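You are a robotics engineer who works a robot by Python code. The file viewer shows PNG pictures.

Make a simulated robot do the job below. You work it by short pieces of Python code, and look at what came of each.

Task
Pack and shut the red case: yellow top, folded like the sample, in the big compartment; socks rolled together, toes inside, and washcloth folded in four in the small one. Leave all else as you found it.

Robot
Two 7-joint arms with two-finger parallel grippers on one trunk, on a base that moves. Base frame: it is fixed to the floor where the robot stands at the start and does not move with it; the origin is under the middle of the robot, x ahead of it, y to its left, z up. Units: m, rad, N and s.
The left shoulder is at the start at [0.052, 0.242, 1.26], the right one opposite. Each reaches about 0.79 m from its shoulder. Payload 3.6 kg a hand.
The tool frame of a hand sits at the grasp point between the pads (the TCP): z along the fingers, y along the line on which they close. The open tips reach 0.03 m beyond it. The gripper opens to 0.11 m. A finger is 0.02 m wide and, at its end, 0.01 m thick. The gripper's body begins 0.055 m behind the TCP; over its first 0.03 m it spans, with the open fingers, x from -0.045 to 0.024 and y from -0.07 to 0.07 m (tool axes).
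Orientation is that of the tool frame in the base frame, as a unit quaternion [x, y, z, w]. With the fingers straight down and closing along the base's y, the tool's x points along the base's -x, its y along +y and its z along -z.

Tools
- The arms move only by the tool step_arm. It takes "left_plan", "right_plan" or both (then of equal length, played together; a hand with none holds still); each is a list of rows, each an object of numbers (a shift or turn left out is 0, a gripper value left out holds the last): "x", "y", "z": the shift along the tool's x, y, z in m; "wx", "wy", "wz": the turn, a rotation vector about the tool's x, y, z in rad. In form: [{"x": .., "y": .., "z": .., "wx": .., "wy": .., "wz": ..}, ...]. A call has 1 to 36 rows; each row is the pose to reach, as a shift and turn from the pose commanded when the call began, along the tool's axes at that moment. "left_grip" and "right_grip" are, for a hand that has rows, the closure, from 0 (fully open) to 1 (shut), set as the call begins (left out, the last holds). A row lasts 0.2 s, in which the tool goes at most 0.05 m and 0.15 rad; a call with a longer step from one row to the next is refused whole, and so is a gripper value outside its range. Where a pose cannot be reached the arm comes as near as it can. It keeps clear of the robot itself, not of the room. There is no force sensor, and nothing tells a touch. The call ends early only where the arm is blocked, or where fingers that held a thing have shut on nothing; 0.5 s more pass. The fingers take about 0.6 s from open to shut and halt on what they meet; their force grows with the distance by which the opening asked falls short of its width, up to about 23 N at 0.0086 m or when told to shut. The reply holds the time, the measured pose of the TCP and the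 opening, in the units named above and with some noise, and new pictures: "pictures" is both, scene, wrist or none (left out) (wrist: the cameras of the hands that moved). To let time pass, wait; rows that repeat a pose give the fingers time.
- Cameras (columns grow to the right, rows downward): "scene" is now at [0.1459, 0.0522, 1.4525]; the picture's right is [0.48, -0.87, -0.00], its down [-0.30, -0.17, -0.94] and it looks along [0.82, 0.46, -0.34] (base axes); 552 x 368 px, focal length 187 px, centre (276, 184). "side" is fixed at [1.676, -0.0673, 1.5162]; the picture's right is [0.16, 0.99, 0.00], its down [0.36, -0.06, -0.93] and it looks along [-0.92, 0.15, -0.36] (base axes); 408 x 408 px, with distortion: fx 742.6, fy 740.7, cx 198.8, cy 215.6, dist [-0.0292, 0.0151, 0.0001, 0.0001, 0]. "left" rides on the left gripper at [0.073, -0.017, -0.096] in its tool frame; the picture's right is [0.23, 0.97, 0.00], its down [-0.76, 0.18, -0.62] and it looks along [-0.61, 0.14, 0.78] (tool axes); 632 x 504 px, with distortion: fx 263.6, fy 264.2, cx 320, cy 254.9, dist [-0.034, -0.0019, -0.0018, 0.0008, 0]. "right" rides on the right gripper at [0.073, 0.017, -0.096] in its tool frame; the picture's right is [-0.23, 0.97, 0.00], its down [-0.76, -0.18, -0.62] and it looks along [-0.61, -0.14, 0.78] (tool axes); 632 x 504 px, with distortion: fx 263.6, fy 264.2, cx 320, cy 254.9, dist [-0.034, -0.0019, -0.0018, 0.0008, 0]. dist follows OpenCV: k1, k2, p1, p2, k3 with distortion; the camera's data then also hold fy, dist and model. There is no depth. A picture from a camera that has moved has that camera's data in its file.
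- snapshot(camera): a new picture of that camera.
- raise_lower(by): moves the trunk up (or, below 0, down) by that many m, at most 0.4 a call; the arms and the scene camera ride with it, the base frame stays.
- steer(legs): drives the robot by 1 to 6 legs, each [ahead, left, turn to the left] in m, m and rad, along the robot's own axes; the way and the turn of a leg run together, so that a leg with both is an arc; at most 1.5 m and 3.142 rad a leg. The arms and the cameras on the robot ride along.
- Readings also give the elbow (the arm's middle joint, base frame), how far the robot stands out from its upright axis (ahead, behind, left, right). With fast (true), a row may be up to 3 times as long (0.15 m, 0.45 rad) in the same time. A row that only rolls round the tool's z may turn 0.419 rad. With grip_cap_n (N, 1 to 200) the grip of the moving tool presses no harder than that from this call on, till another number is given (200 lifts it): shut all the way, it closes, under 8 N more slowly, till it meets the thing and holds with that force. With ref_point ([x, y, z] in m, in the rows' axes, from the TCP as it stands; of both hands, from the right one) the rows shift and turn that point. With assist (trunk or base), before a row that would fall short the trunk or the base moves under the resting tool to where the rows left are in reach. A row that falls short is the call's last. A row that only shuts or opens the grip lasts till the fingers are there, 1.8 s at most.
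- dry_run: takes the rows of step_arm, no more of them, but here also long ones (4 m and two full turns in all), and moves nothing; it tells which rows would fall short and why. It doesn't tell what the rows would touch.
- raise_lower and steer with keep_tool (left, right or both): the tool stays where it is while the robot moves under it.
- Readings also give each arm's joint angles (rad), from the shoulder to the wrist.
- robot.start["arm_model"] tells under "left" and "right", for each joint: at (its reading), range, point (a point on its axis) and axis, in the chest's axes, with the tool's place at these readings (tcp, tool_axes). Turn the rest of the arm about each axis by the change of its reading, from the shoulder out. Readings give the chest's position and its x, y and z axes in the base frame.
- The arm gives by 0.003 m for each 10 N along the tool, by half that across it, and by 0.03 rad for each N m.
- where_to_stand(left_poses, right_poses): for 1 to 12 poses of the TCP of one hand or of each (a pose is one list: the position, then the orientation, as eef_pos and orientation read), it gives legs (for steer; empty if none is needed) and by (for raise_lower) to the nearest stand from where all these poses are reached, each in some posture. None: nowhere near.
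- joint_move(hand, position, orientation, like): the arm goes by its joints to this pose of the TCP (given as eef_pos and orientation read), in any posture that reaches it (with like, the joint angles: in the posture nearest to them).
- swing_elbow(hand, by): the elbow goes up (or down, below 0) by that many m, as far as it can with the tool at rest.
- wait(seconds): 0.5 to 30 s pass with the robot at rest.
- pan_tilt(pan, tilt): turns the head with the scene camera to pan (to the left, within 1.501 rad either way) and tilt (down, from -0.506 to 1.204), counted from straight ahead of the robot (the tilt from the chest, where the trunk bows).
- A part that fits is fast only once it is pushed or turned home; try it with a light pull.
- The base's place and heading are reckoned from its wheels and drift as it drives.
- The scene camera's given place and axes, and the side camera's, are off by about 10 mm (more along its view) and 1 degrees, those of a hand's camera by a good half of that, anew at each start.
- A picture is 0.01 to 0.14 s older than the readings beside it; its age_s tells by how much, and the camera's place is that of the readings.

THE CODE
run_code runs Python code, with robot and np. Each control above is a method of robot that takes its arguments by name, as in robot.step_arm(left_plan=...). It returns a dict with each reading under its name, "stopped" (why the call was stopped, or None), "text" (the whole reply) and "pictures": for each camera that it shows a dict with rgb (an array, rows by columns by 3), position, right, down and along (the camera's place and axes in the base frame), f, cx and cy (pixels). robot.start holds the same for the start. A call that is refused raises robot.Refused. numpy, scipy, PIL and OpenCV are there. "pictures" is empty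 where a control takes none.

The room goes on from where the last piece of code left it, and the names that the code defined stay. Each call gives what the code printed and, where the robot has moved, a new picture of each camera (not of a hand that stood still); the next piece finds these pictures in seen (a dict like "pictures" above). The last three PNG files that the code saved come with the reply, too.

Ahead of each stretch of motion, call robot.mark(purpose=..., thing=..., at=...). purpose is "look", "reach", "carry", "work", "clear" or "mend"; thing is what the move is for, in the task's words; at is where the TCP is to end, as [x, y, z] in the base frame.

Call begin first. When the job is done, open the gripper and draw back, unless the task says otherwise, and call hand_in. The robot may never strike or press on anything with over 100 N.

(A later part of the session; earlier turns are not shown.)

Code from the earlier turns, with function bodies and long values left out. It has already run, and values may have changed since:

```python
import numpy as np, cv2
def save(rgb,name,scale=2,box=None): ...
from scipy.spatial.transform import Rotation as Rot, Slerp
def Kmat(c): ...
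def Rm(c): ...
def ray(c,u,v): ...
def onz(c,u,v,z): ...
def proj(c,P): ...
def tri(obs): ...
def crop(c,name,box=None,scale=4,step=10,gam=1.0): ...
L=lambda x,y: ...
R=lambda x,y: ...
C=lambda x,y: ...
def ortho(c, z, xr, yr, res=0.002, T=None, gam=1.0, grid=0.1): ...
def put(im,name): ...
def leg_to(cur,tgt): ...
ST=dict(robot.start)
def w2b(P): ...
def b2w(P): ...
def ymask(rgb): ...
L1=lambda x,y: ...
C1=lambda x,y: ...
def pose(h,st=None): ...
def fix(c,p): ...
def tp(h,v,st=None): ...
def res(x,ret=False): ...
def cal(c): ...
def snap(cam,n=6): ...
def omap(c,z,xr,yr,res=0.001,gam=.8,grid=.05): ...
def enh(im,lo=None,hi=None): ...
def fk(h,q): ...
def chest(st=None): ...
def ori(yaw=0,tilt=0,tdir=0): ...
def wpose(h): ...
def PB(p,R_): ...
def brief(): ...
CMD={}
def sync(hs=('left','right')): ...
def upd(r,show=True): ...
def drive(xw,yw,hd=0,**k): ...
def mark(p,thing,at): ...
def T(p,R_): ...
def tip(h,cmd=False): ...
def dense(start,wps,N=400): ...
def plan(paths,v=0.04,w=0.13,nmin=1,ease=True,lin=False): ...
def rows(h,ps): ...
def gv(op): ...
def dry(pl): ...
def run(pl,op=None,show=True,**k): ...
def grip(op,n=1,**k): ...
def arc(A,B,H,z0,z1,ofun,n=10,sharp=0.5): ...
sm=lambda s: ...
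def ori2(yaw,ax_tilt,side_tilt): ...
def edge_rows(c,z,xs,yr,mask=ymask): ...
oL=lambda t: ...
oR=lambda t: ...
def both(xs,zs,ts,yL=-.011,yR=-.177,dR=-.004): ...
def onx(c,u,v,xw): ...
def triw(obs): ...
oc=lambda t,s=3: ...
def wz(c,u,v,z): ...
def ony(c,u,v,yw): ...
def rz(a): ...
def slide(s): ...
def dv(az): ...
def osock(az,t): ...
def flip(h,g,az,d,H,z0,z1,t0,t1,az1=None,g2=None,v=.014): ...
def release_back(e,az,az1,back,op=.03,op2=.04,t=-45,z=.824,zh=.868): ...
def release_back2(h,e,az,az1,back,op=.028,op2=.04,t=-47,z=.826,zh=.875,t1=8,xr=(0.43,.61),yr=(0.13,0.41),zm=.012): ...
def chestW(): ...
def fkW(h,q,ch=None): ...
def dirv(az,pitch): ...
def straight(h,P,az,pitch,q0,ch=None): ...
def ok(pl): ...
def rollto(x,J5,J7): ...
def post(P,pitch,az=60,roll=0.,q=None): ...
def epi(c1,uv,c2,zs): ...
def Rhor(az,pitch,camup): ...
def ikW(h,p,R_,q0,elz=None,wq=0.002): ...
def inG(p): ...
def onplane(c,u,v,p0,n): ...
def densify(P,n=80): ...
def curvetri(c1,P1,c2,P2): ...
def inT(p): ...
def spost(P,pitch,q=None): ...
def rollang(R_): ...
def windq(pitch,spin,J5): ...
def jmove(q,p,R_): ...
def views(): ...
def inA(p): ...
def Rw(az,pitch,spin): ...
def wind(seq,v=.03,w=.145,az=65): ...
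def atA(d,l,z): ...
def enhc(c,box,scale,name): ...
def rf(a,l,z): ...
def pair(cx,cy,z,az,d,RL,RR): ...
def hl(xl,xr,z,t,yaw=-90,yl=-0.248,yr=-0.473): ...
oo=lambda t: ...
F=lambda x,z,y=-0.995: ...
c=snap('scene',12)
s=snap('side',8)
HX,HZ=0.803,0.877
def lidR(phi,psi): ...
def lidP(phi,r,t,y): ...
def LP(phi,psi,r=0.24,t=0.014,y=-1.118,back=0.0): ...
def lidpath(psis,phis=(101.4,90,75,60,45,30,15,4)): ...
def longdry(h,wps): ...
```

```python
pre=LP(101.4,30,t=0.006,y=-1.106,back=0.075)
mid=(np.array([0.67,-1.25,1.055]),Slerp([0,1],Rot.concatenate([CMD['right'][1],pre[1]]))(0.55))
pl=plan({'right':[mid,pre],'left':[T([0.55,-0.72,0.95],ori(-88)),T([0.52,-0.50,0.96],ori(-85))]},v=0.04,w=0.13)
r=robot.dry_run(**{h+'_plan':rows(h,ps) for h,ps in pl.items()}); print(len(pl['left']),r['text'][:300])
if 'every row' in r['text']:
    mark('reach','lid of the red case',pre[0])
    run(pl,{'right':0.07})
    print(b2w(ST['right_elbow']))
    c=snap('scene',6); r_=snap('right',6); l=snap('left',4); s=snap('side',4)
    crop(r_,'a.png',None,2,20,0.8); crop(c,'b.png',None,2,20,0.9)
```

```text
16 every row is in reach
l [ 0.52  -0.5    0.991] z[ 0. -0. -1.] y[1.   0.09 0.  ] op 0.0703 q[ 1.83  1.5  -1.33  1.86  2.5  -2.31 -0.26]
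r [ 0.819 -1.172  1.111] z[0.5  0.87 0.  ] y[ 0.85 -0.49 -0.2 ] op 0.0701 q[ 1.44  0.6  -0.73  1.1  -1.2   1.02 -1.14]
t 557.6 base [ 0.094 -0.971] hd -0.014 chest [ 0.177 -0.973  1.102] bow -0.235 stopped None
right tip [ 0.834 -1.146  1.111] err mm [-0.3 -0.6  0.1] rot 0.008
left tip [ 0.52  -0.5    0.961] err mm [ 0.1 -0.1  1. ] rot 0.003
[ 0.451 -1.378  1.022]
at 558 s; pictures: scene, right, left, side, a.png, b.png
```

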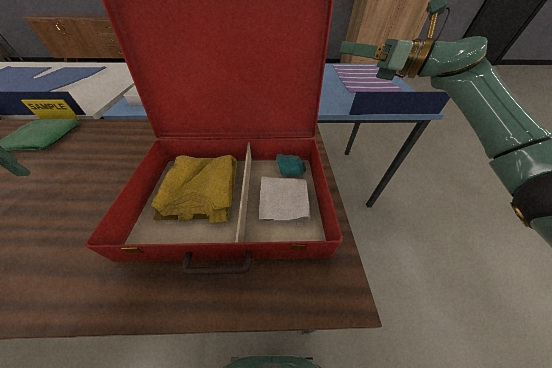

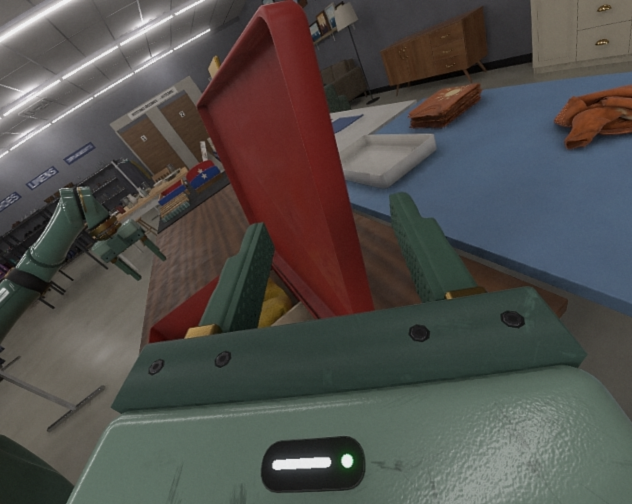

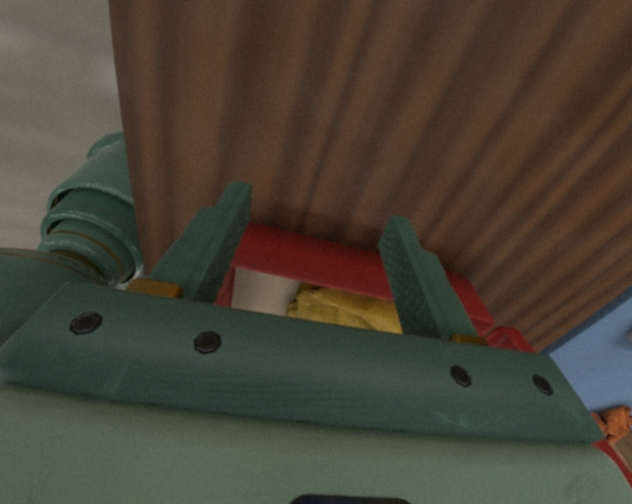

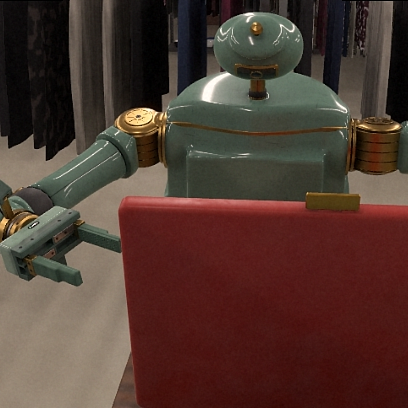

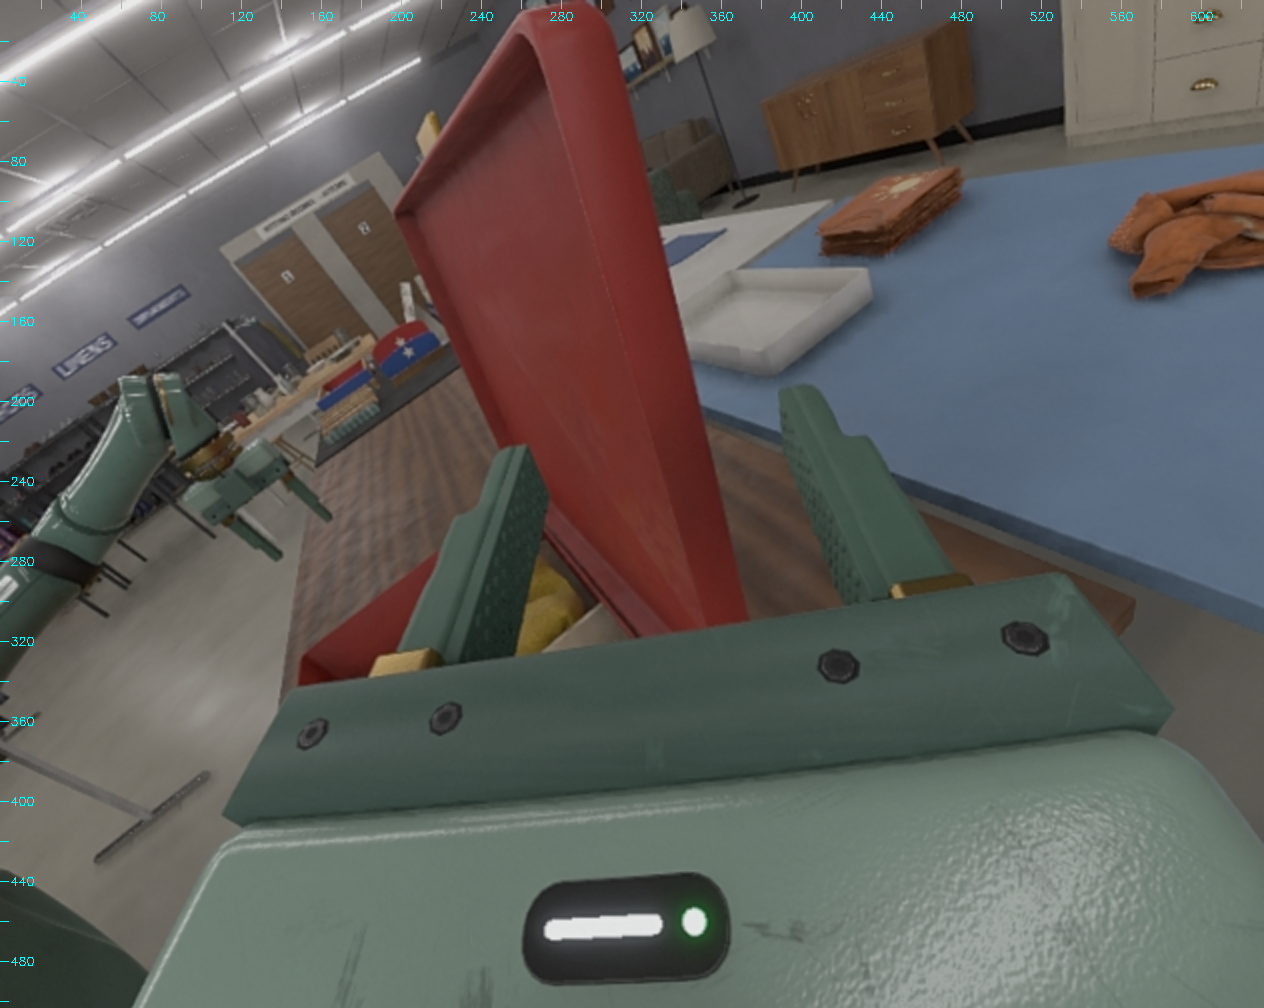

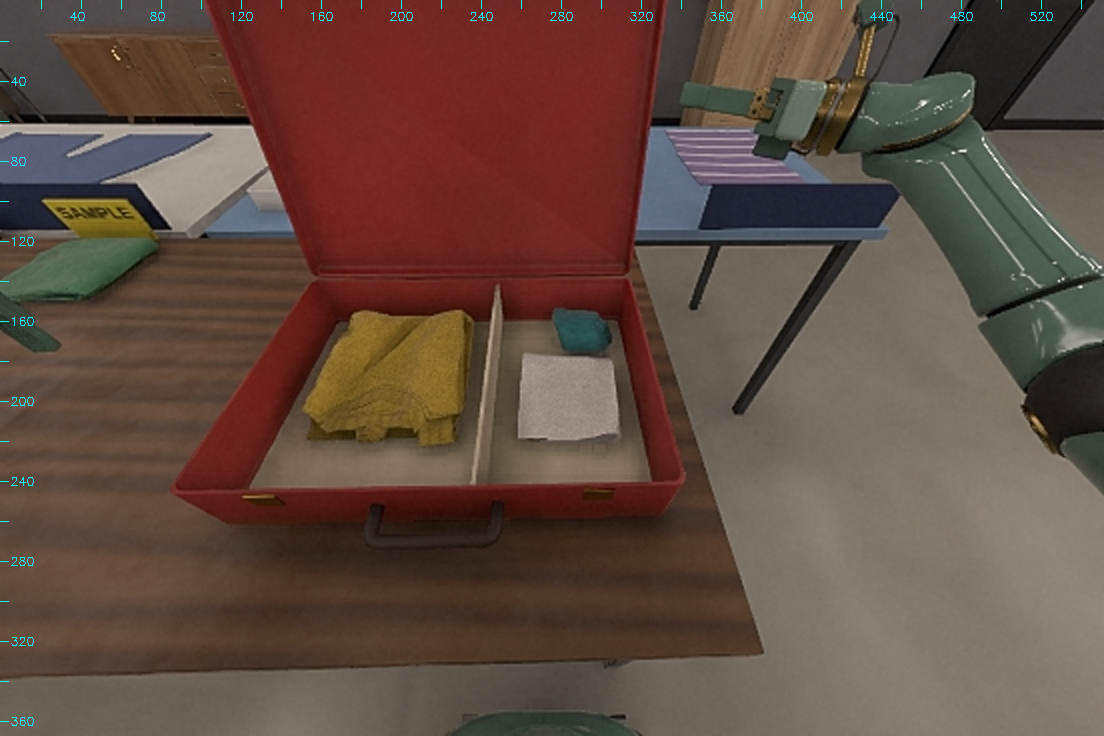

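```python
c=snap('scene',16)
crop(c,'a.png',(140,140,330,250),7,10,0.85)
put(omap(c,0.82,(0.45,1.05),(-1.15,0.1),0.001,0.8),'b.png')
# plane through scene camera and lid's rim edge
cc=cal(c)
A=ony(c,314.3,135,-1.113); B=ony(c,332.8,1,-1.113); O=b2w(np.array(cc['position']))
n=np.cross(A-O,B-O); n/=np.linalg.norm(n)
for uv in [(272,40),(303,145),(331,240),(352,310)]:
    print('rim',onplane(r_,*uv,O,n))
for y in (-1.108,-1.113,-1.118):
    print(y,[np.round(ony(r_,*uv,y),3) for uv in [(272,40),(331,240),(352,310)]],[np.round(ony(r_,*uv,y),3) for uv in [(311,40),(350,200),(374,308)]])
```

```text
rim [ 0.866 -1.107  1.199]
rim [ 0.855 -1.107  1.145]
rim [ 0.841 -1.107  1.075]
rim [ 0.826 -1.107  0.999]
-1.108 [array([ 0.865, -1.108,  1.198]), array([ 0.84 , -1.108,  1.076]), array([ 0.825, -1.108,  1.001])] [array([ 0.886, -1.108,  1.19 ]), array([ 0.868, -1.108,  1.094]), array([ 0.845, -1.108,  0.983])]
-1.113 [array([ 0.863, -1.113,  1.198]), array([ 0.839, -1.113,  1.079]), array([ 0.824, -1.113,  1.007])] [array([ 0.883, -1.113,  1.19 ]), array([ 0.866, -1.113,  1.097]), array([ 0.843, -1.113,  0.989])]
-1.118 [array([ 0.861, -1.118,  1.198]), array([ 0.837, -1.118,  1.083]), array([ 0.824, -1.118,  1.012])] [array([ 0.88 , -1.118,  1.189]), array([ 0.863, -1.118,  1.099]), array([ 0.842, -1.118,  0.995])]
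at 558 s; pictures: a.png, b.png
```

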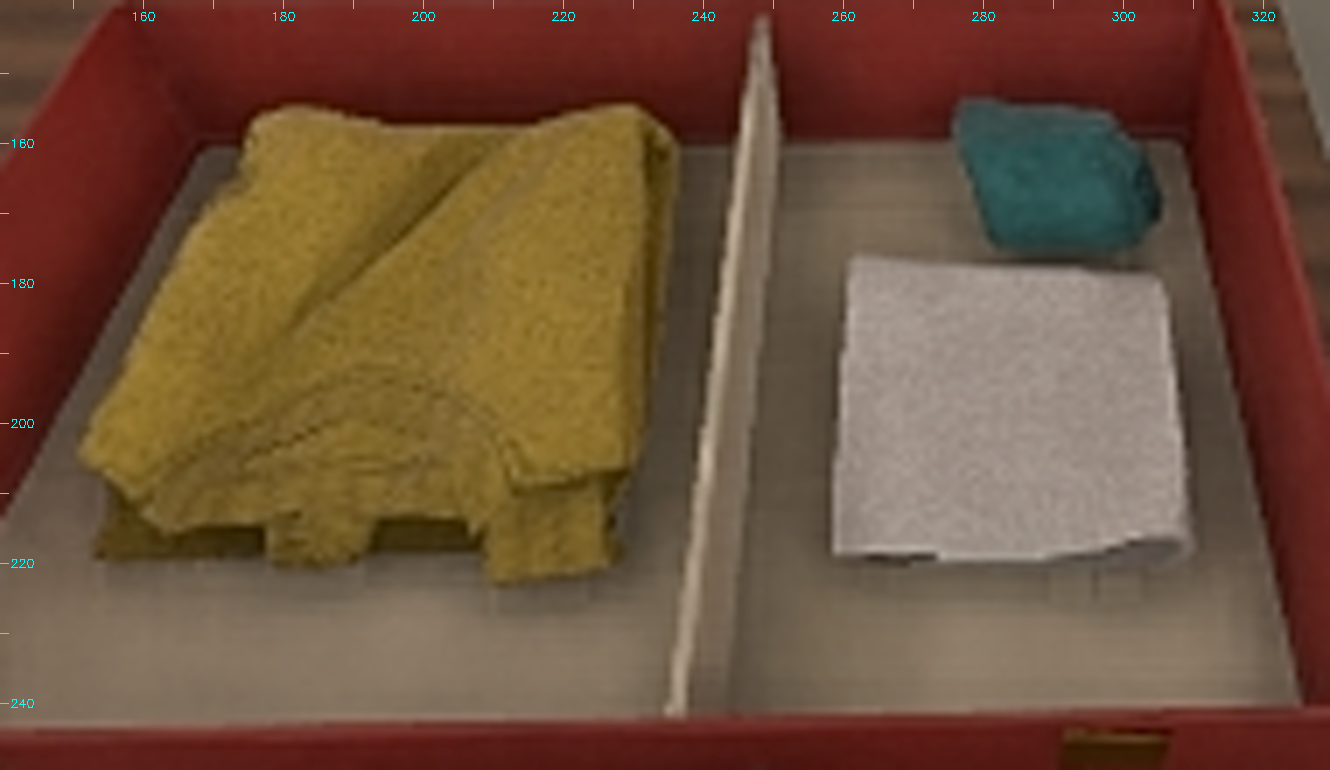

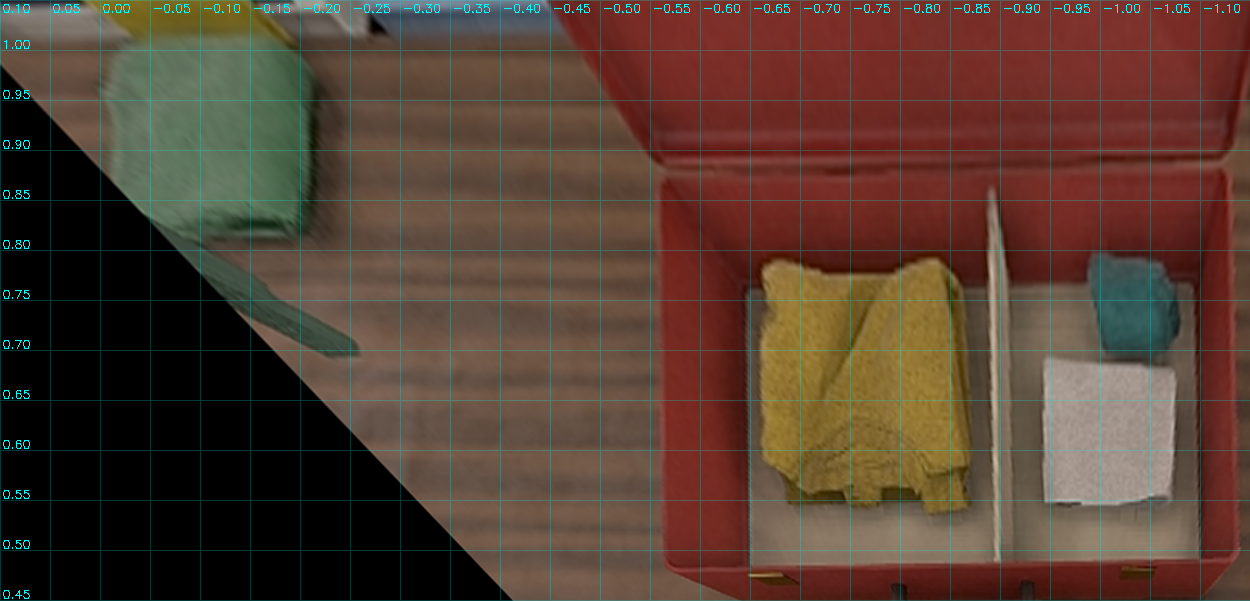

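```python
HX=0.801
pl=plan({'right':[LP(101.4,30,t=0.003,y=-1.102)]},v=0.03)
mark('reach','lid of the red case',pl['right'][-1][0])
run(pl,show=False)
wp=[LP(p_,s_,t=t_,y=y_) for p_,s_,t_,y_ in [(95,29,0.003,-1.102),(85,27,0.003,-1.103),(72,26,0.005,-1.105),(58,25,0.008,-1.108)]]
pl=plan({'right':wp},v=0.022,w=0.1)
mark('work','lid of the red case',wp[-1][0])
run(pl,{'right':0.05})
c=snap('scene',4); r_=snap('right',4); l=snap('left',4)
crop(r_,'a.png',None,2,20,0.8); crop(c,'b.png',None,2,20,0.9)
```

```text
l [ 0.52 -0.5   0.99] z[ 0.  0. -1.] y[1.   0.09 0.  ] op 0.0703 q[ 1.83  1.5  -1.33  1.87  2.5  -2.31 -0.26]
r [ 0.68  -1.108  1.085] z[ 0.42  0.91 -0.  ] y[ 0.77 -0.36  0.53] op 0.0504 q[ 1.12  0.82 -0.66  1.84 -1.32  0.7  -1.45]
t 561.1 base [ 0.094 -0.971] hd -0.014 chest [ 0.177 -0.973  1.102] bow -0.234 stopped None
right tip [ 0.693 -1.08   1.085] err mm [-0.2  0.5  0.2] rot 0.003
at 561 s; pictures: scene, right, side, a.png, b.png
```

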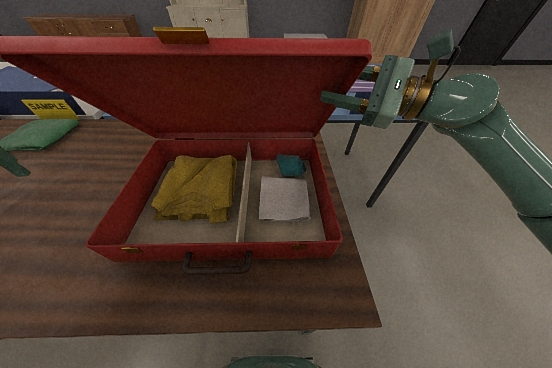

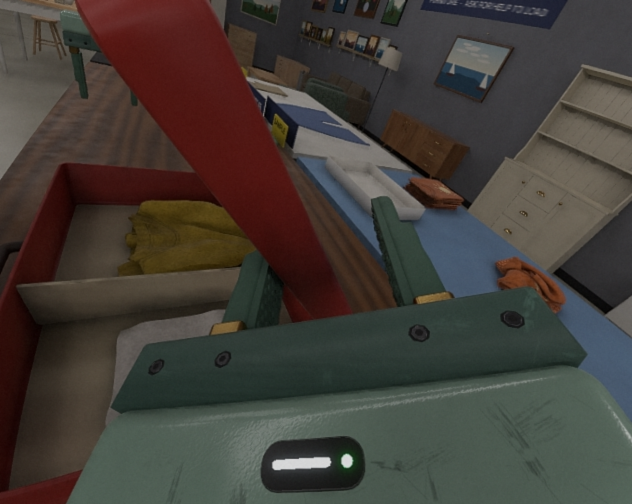

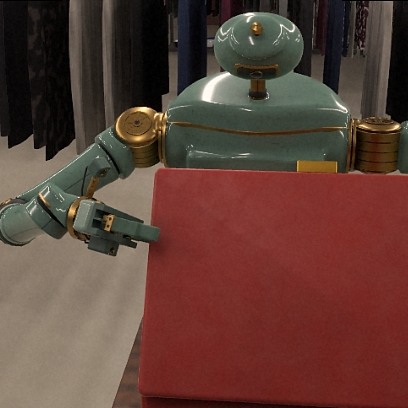

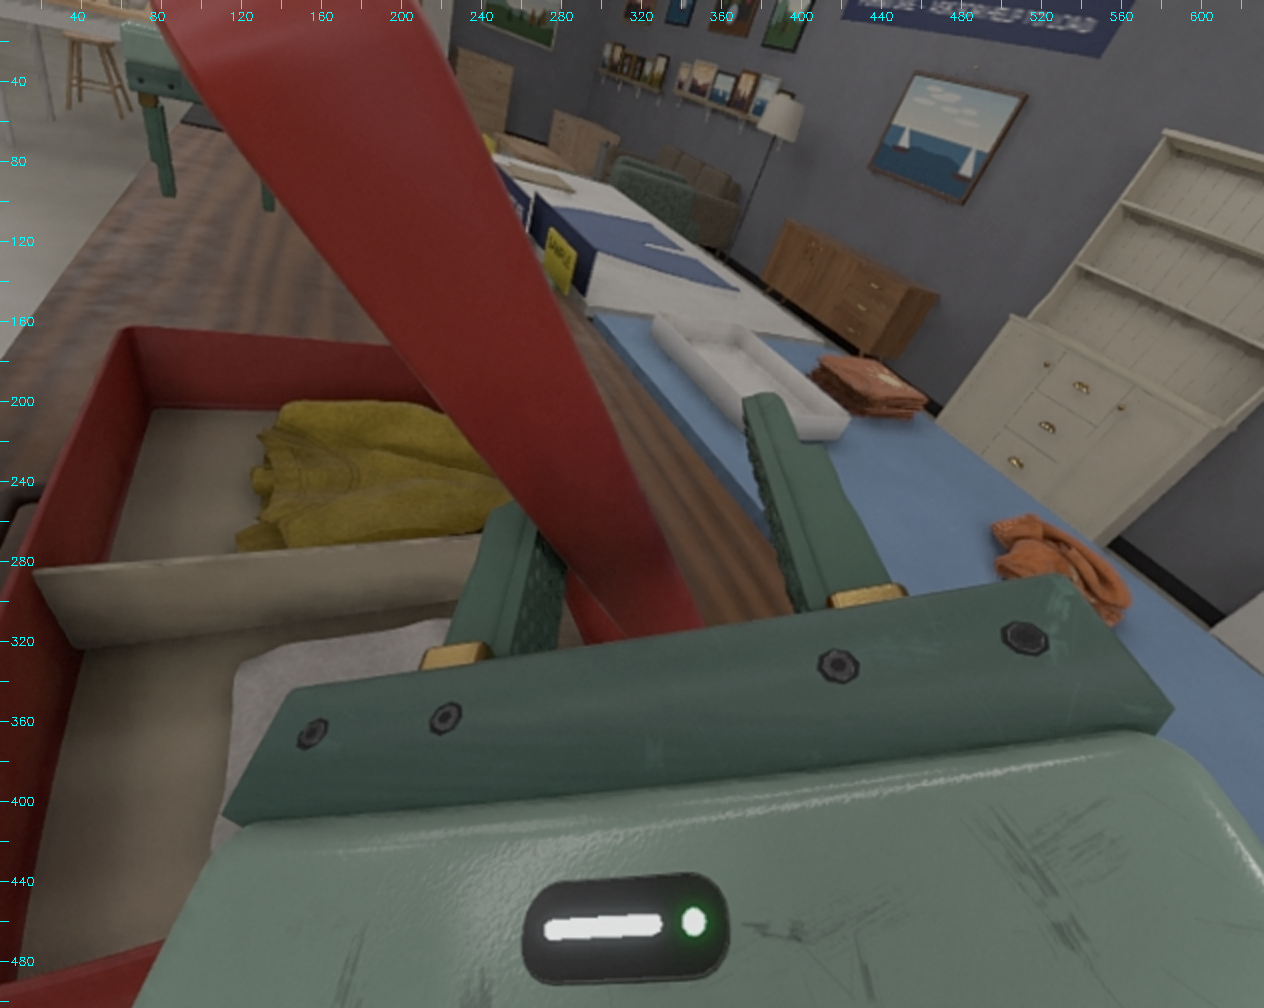

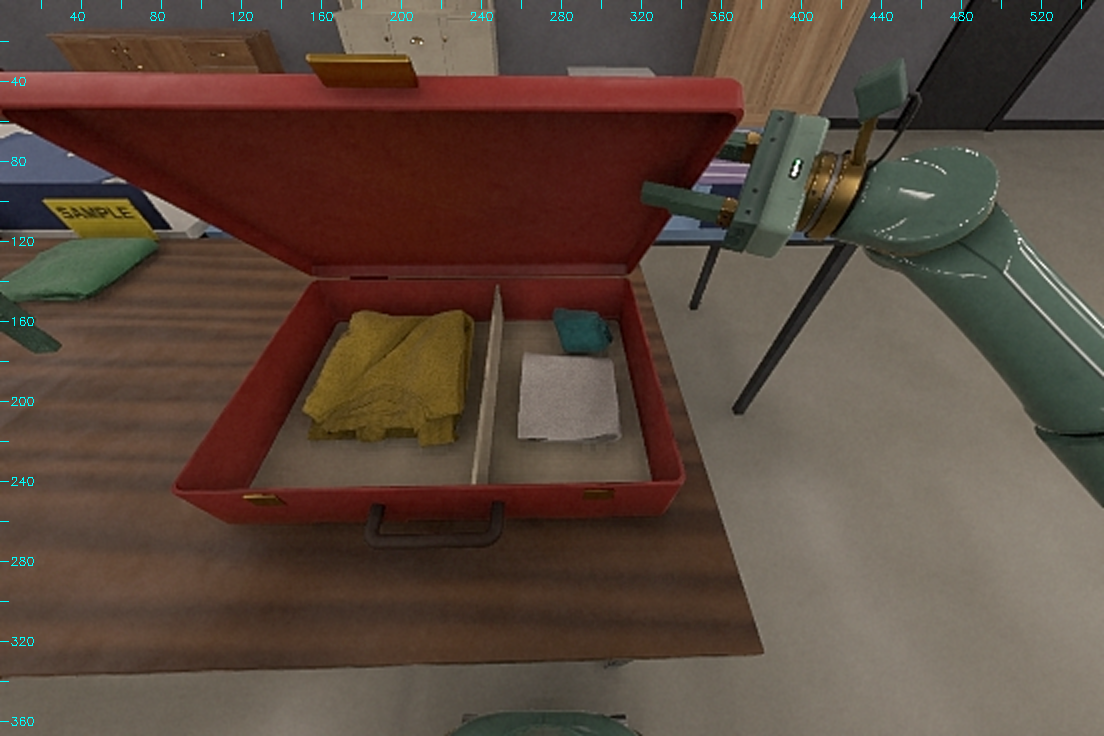

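```python
wp=[LP(p_,25,t=t_,y=y_) for p_,t_,y_ in [(45,0.013,-1.111),(30,0.019,-1.114),(15,0.024,-1.117),(4.3,0.025,-1.118)]]
pl=plan({'right':wp},v=0.024,w=0.1)
r=robot.dry_run(right_plan=rows('right',pl['right'])); print(r['text'][:300])
if 'every row' in r['text']:
    mark('work','lid of the red case',wp[-1][0])
    run(pl); print(b2w(ST['right_elbow']))
    c=snap('scene',4); r_=snap('right',4); l=snap('left',4)
    crop(r_,'a.png',None,2,20,0.8); crop(c,'b.png',None,2,20,0.9)
```

```text
every row is in reach
l [ 0.519 -0.5    0.99 ] z[ 0.  0. -1.] y[1.   0.09 0.  ] op 0.0703 q[ 1.83  1.5  -1.33  1.87  2.5  -2.31 -0.25]
r [ 0.564 -1.117  0.923] z[0.42 0.91 0.01] y[ 0.06 -0.04  1.  ] op 0.0485 q[ 0.32  0.83 -0.34  2.11 -1.24  0.64 -2.84]
t 563.7 base [ 0.094 -0.971] hd -0.014 chest [ 0.177 -0.973  1.101] bow -0.235 stopped None
right tip [ 0.577 -1.09   0.923] err mm [0.8 0.6 2.8] rot 0.009
[ 0.239 -1.439  0.881]
at 564 s; pictures: scene, right, side, a.png, b.png
```

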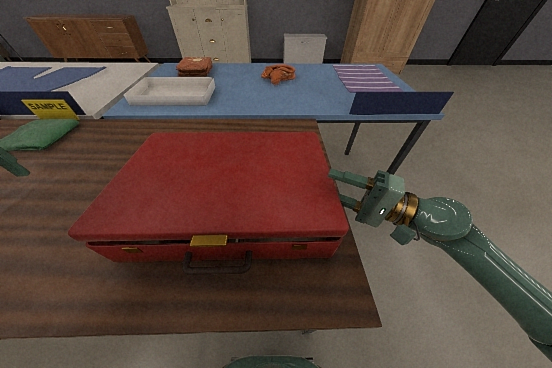

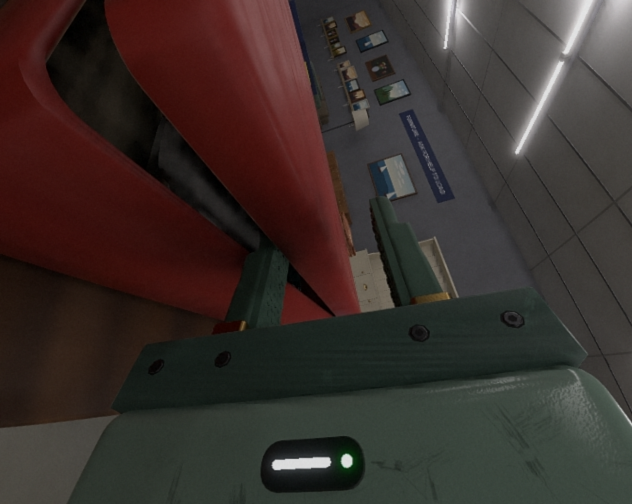

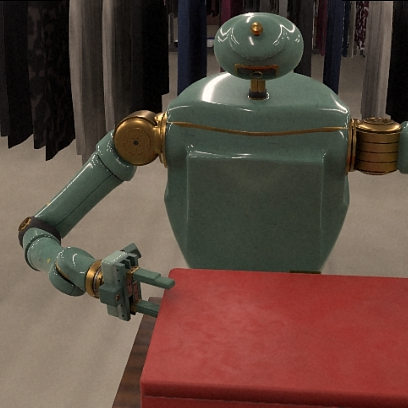

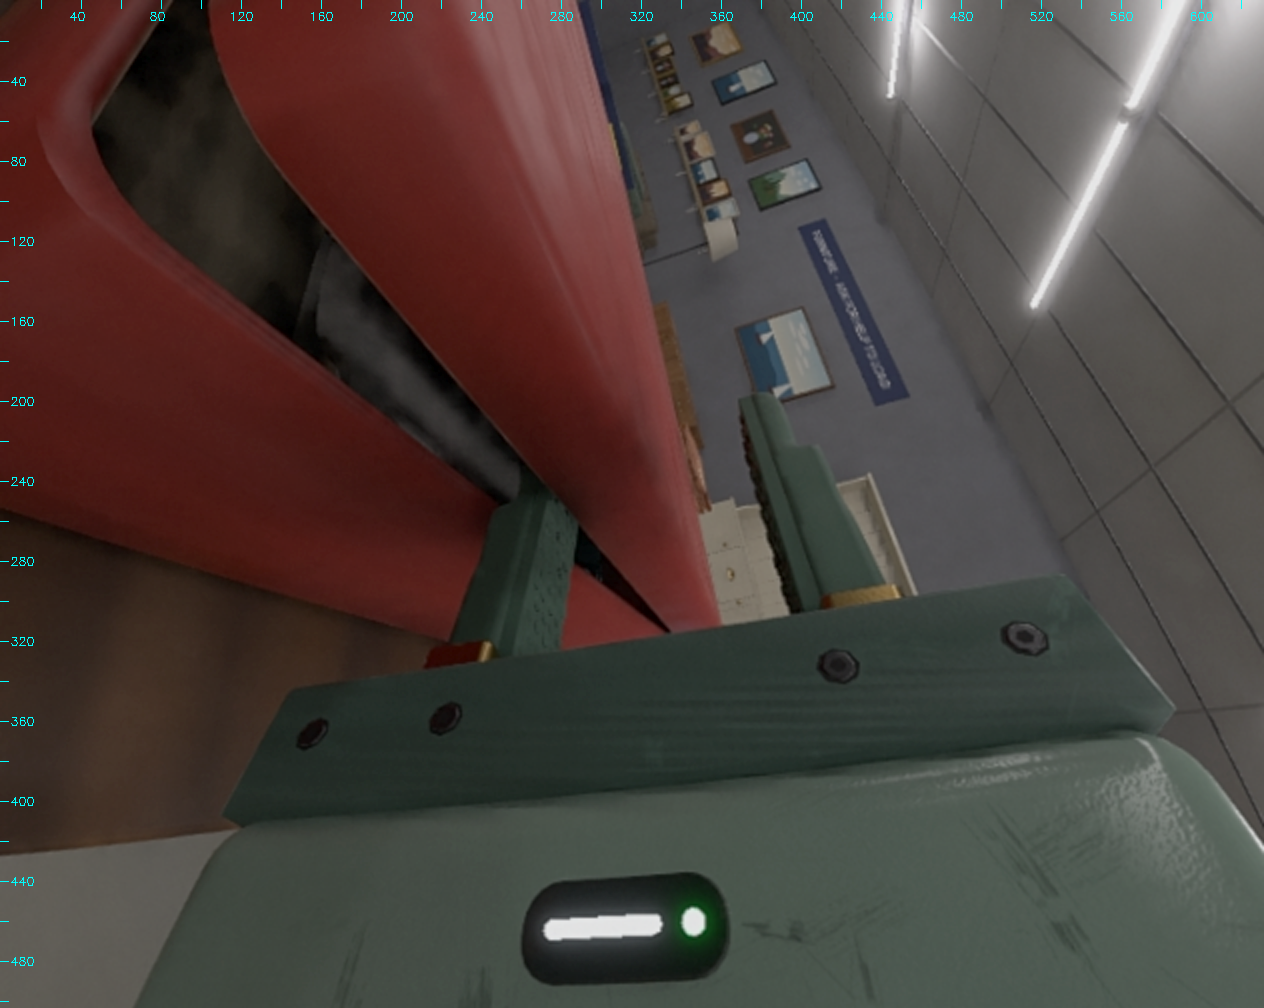

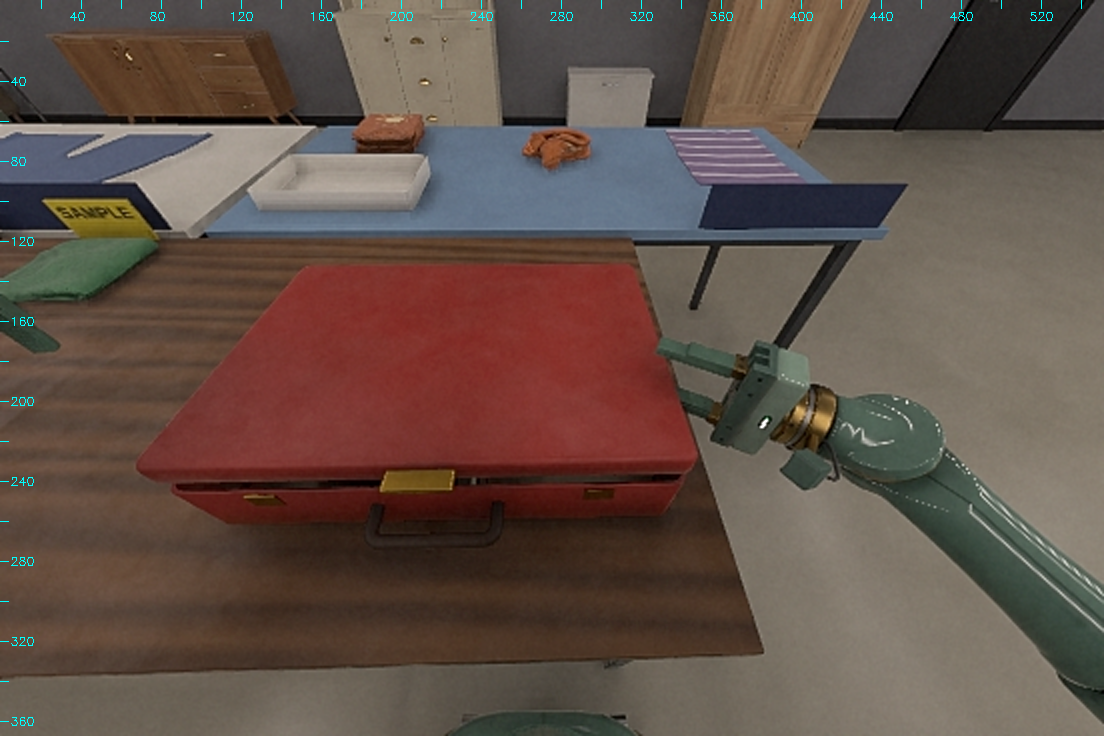

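```python
p,R_=CMD['right']; z=R_.apply([0,0,1])
wp=[(p+[0,0,0.004]-0.004*z,R_),(p+[0,0,0.002]-0.014*z,R_),(p+[0,0,0.002]-0.026*z,R_),(p+[0,0,0.008]-0.055*z,R_)]
pl=plan({'right':wp},v=0.012,w=0.1)
mark('clear','lid of the red case',wp[-1][0])
run(pl)
c=snap('scene',8); r_=snap('right',6); l=snap('left',4); s=snap('side',4)
crop(r_,'a.png',None,2,20,0.8); crop(c,'b.png',(60,120,380,290),4,10,0.9); crop(l,'c.png',(160,180,560,380),3,10,0.7)
```

```text
l [ 0.52 -0.5   0.99] z[ 0.  0. -1.] y[1.   0.09 0.  ] op 0.0703 q[ 1.83  1.5  -1.33  1.87  2.5  -2.31 -0.26]
r [ 0.54  -1.168  0.928] z[ 0.42  0.91 -0.  ] y[ 0.07 -0.03  1.  ] op 0.0502 q[ 0.11  0.87 -0.08  2.15 -1.16  0.79 -2.96]
t 565.3 base [ 0.094 -0.971] hd -0.014 chest [ 0.177 -0.973  1.101] bow -0.235 stopped None
right tip [ 0.553 -1.14   0.928] err mm [0.1 0.2 0.3] rot 0.003
at 565 s; pictures: scene, right, side, a.png, b.png, c.png
```

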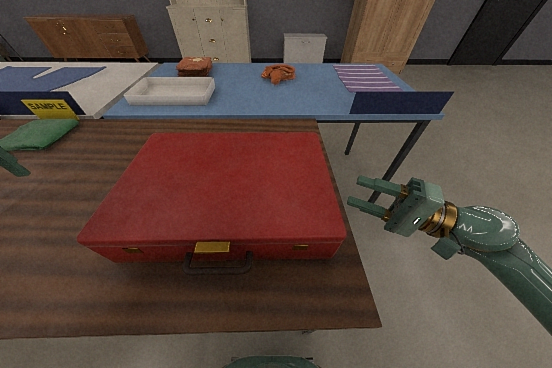

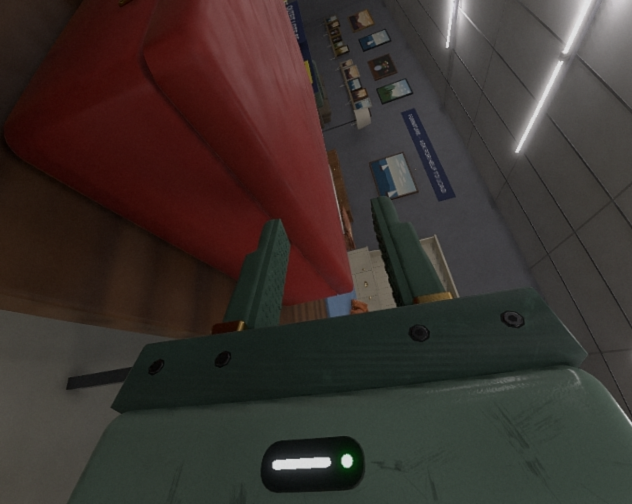

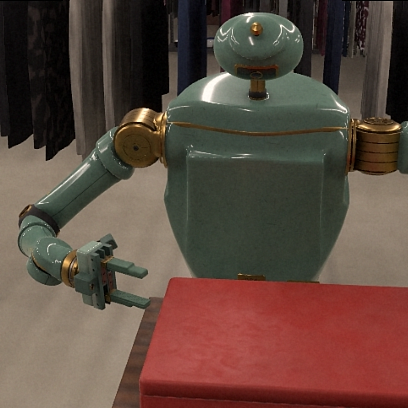

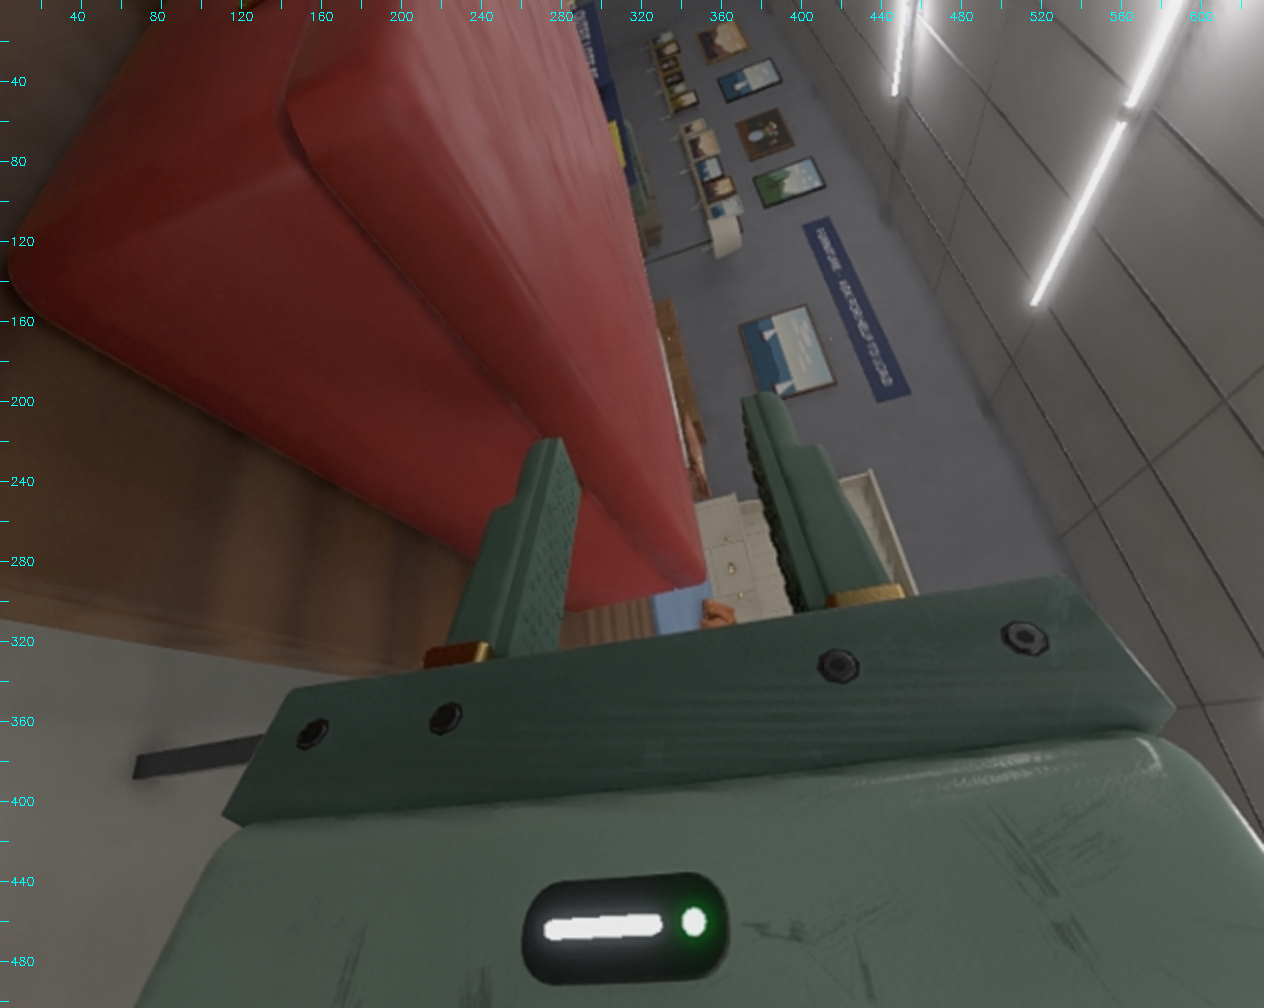

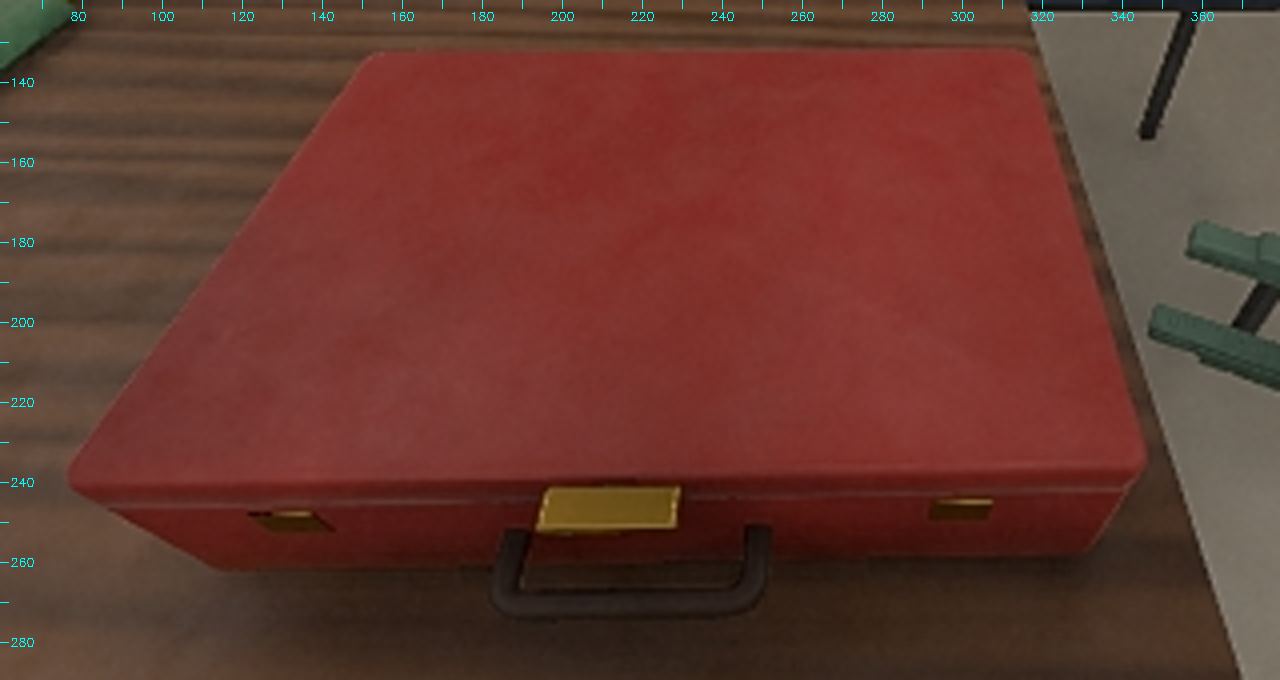

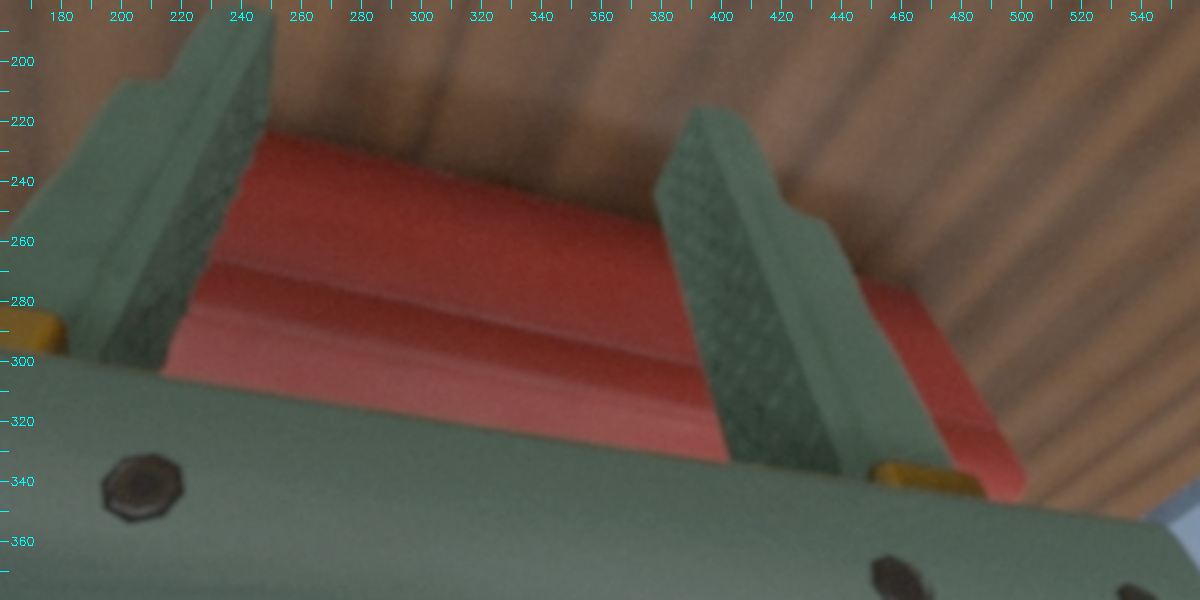

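```python
r_=snap('right',16)
crop(r_,'a.png',(110,0,260,200),6,10,0.7)
crop(r_,'b.png',(220,170,360,310),7,10,0.7)
s=snap('side',10); crop(s,'c.png',(120,260,408,408),4,10,0.8)
for uv in [(150,80),(200,147),(262,210),(300,255),(335,289)]: print(ony(r_,*uv,-1.109))
```

```text
[ 0.469 -1.109  0.882]
[ 0.503 -1.109  0.879]
[ 0.561 -1.109  0.883]
[ 0.636 -1.109  0.883]
[ 0.748 -1.109  0.89 ]
at 565 s; pictures: a.png, b.png, c.png
```

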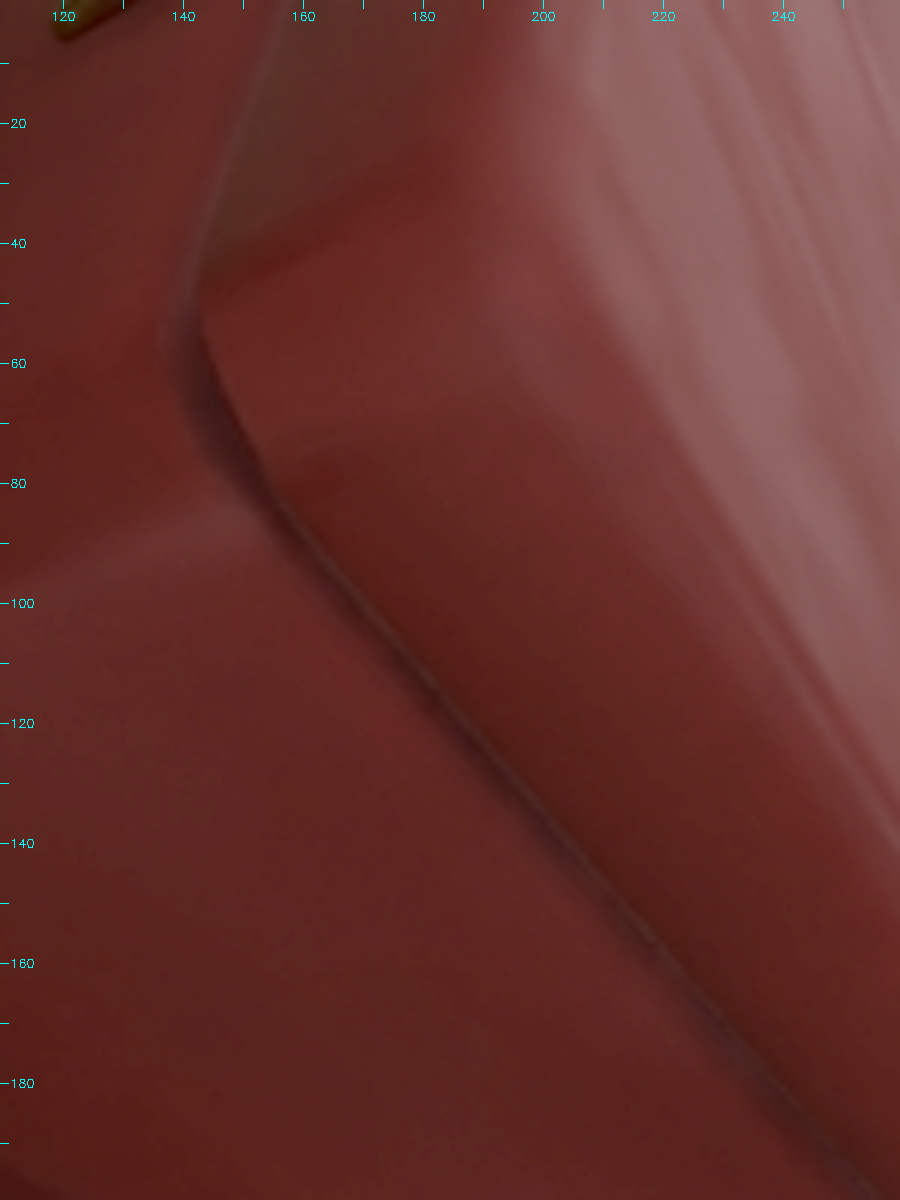

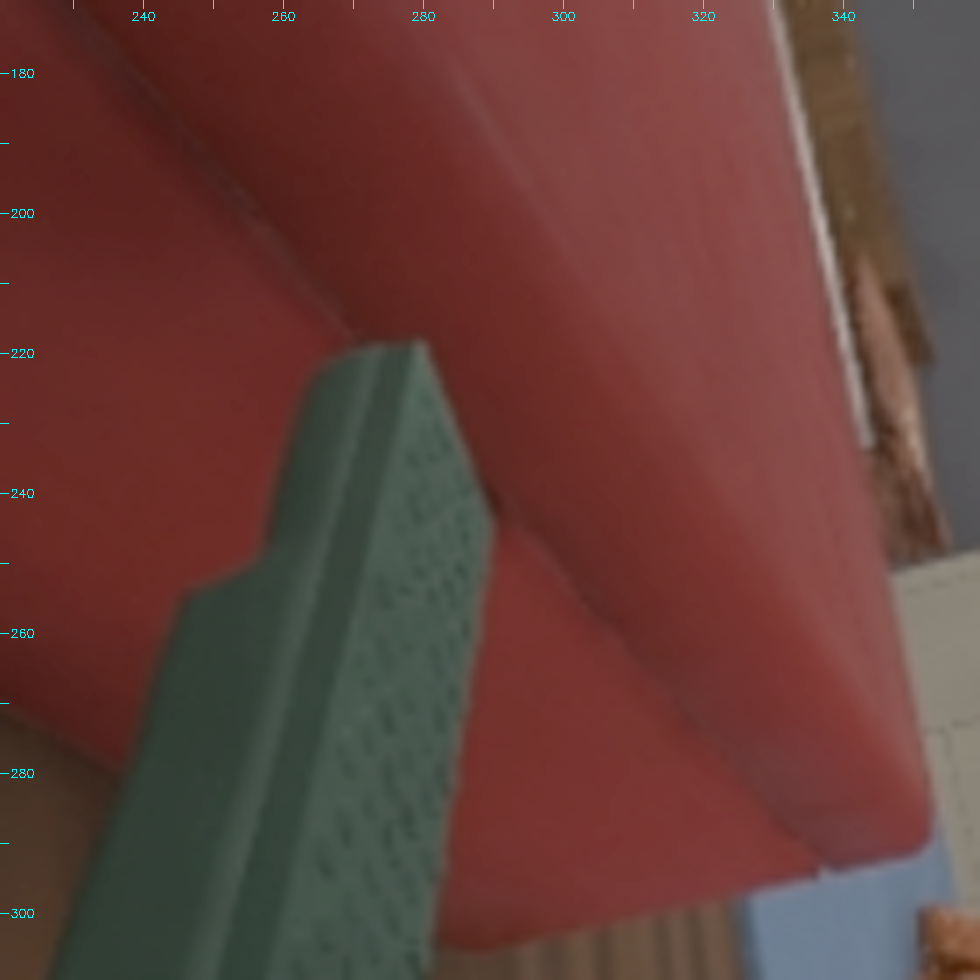

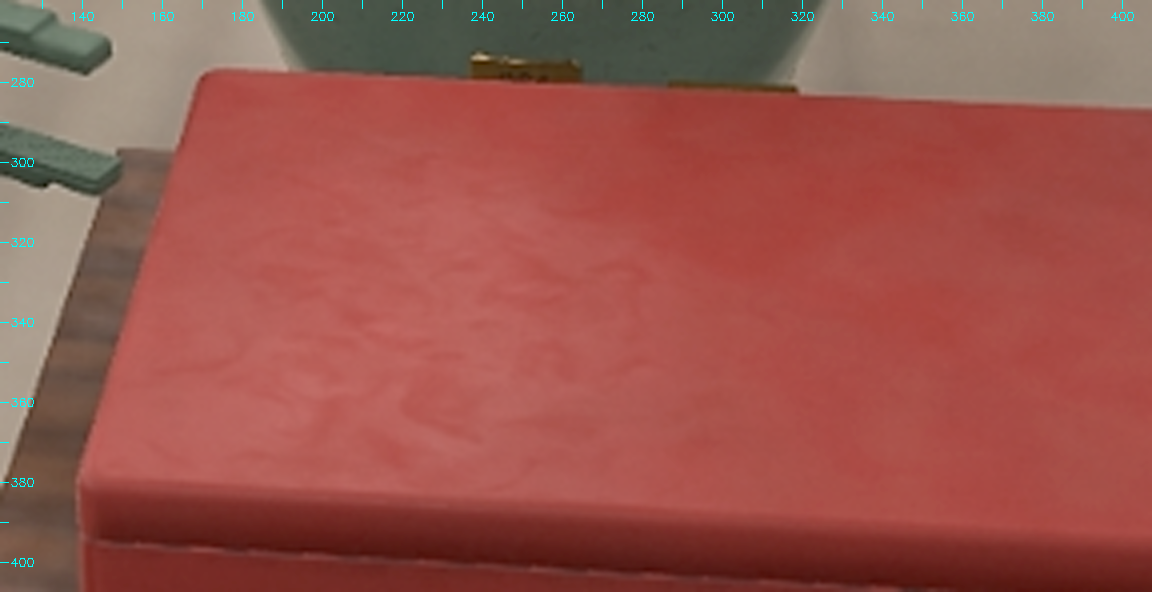

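```python
p,R_=CMD['right']
wp=[(np.array([0.53,-1.205,0.955]),lidR(12,25)),(np.array([0.53,-1.25,1.02]),lidR(30,25))]
pl=plan({'right':wp},v=0.035,w=0.12)
r=robot.dry_run(right_plan=rows('right',pl['right'])); print(r['text'][:300])
if 'every row' in r['text']:
    mark('clear','red case',wp[-1][0])
    run(pl,{'right':0.09})
    c=snap('scene',6); crop(c,'a.png',None,2,20,0.9)
    put(omap(c,0.90,(0.38,0.9),(-1.2,-0.55),0.0008),'b.png')
```

```text
every row is in reach
l [ 0.52 -0.5   0.99] z[ 0.  0. -1.] y[1.   0.09 0.  ] op 0.0703 q[ 1.83  1.5  -1.33  1.87  2.5  -2.31 -0.26]
r [ 0.53  -1.25   1.021] z[ 0.42  0.91 -0.  ] y[ 0.45 -0.21  0.87] op 0.0901 q[-0.08  1.09  0.36  2.15 -0.88  0.94 -2.51]
t 566.7 base [ 0.094 -0.971] hd -0.014 chest [ 0.177 -0.973  1.102] bow -0.235 stopped None
right tip [ 0.543 -1.223  1.021] err mm [ 0.1 -0.   0.8] rot 0.003
at 567 s; pictures: scene, right, side, a.png, b.png
```

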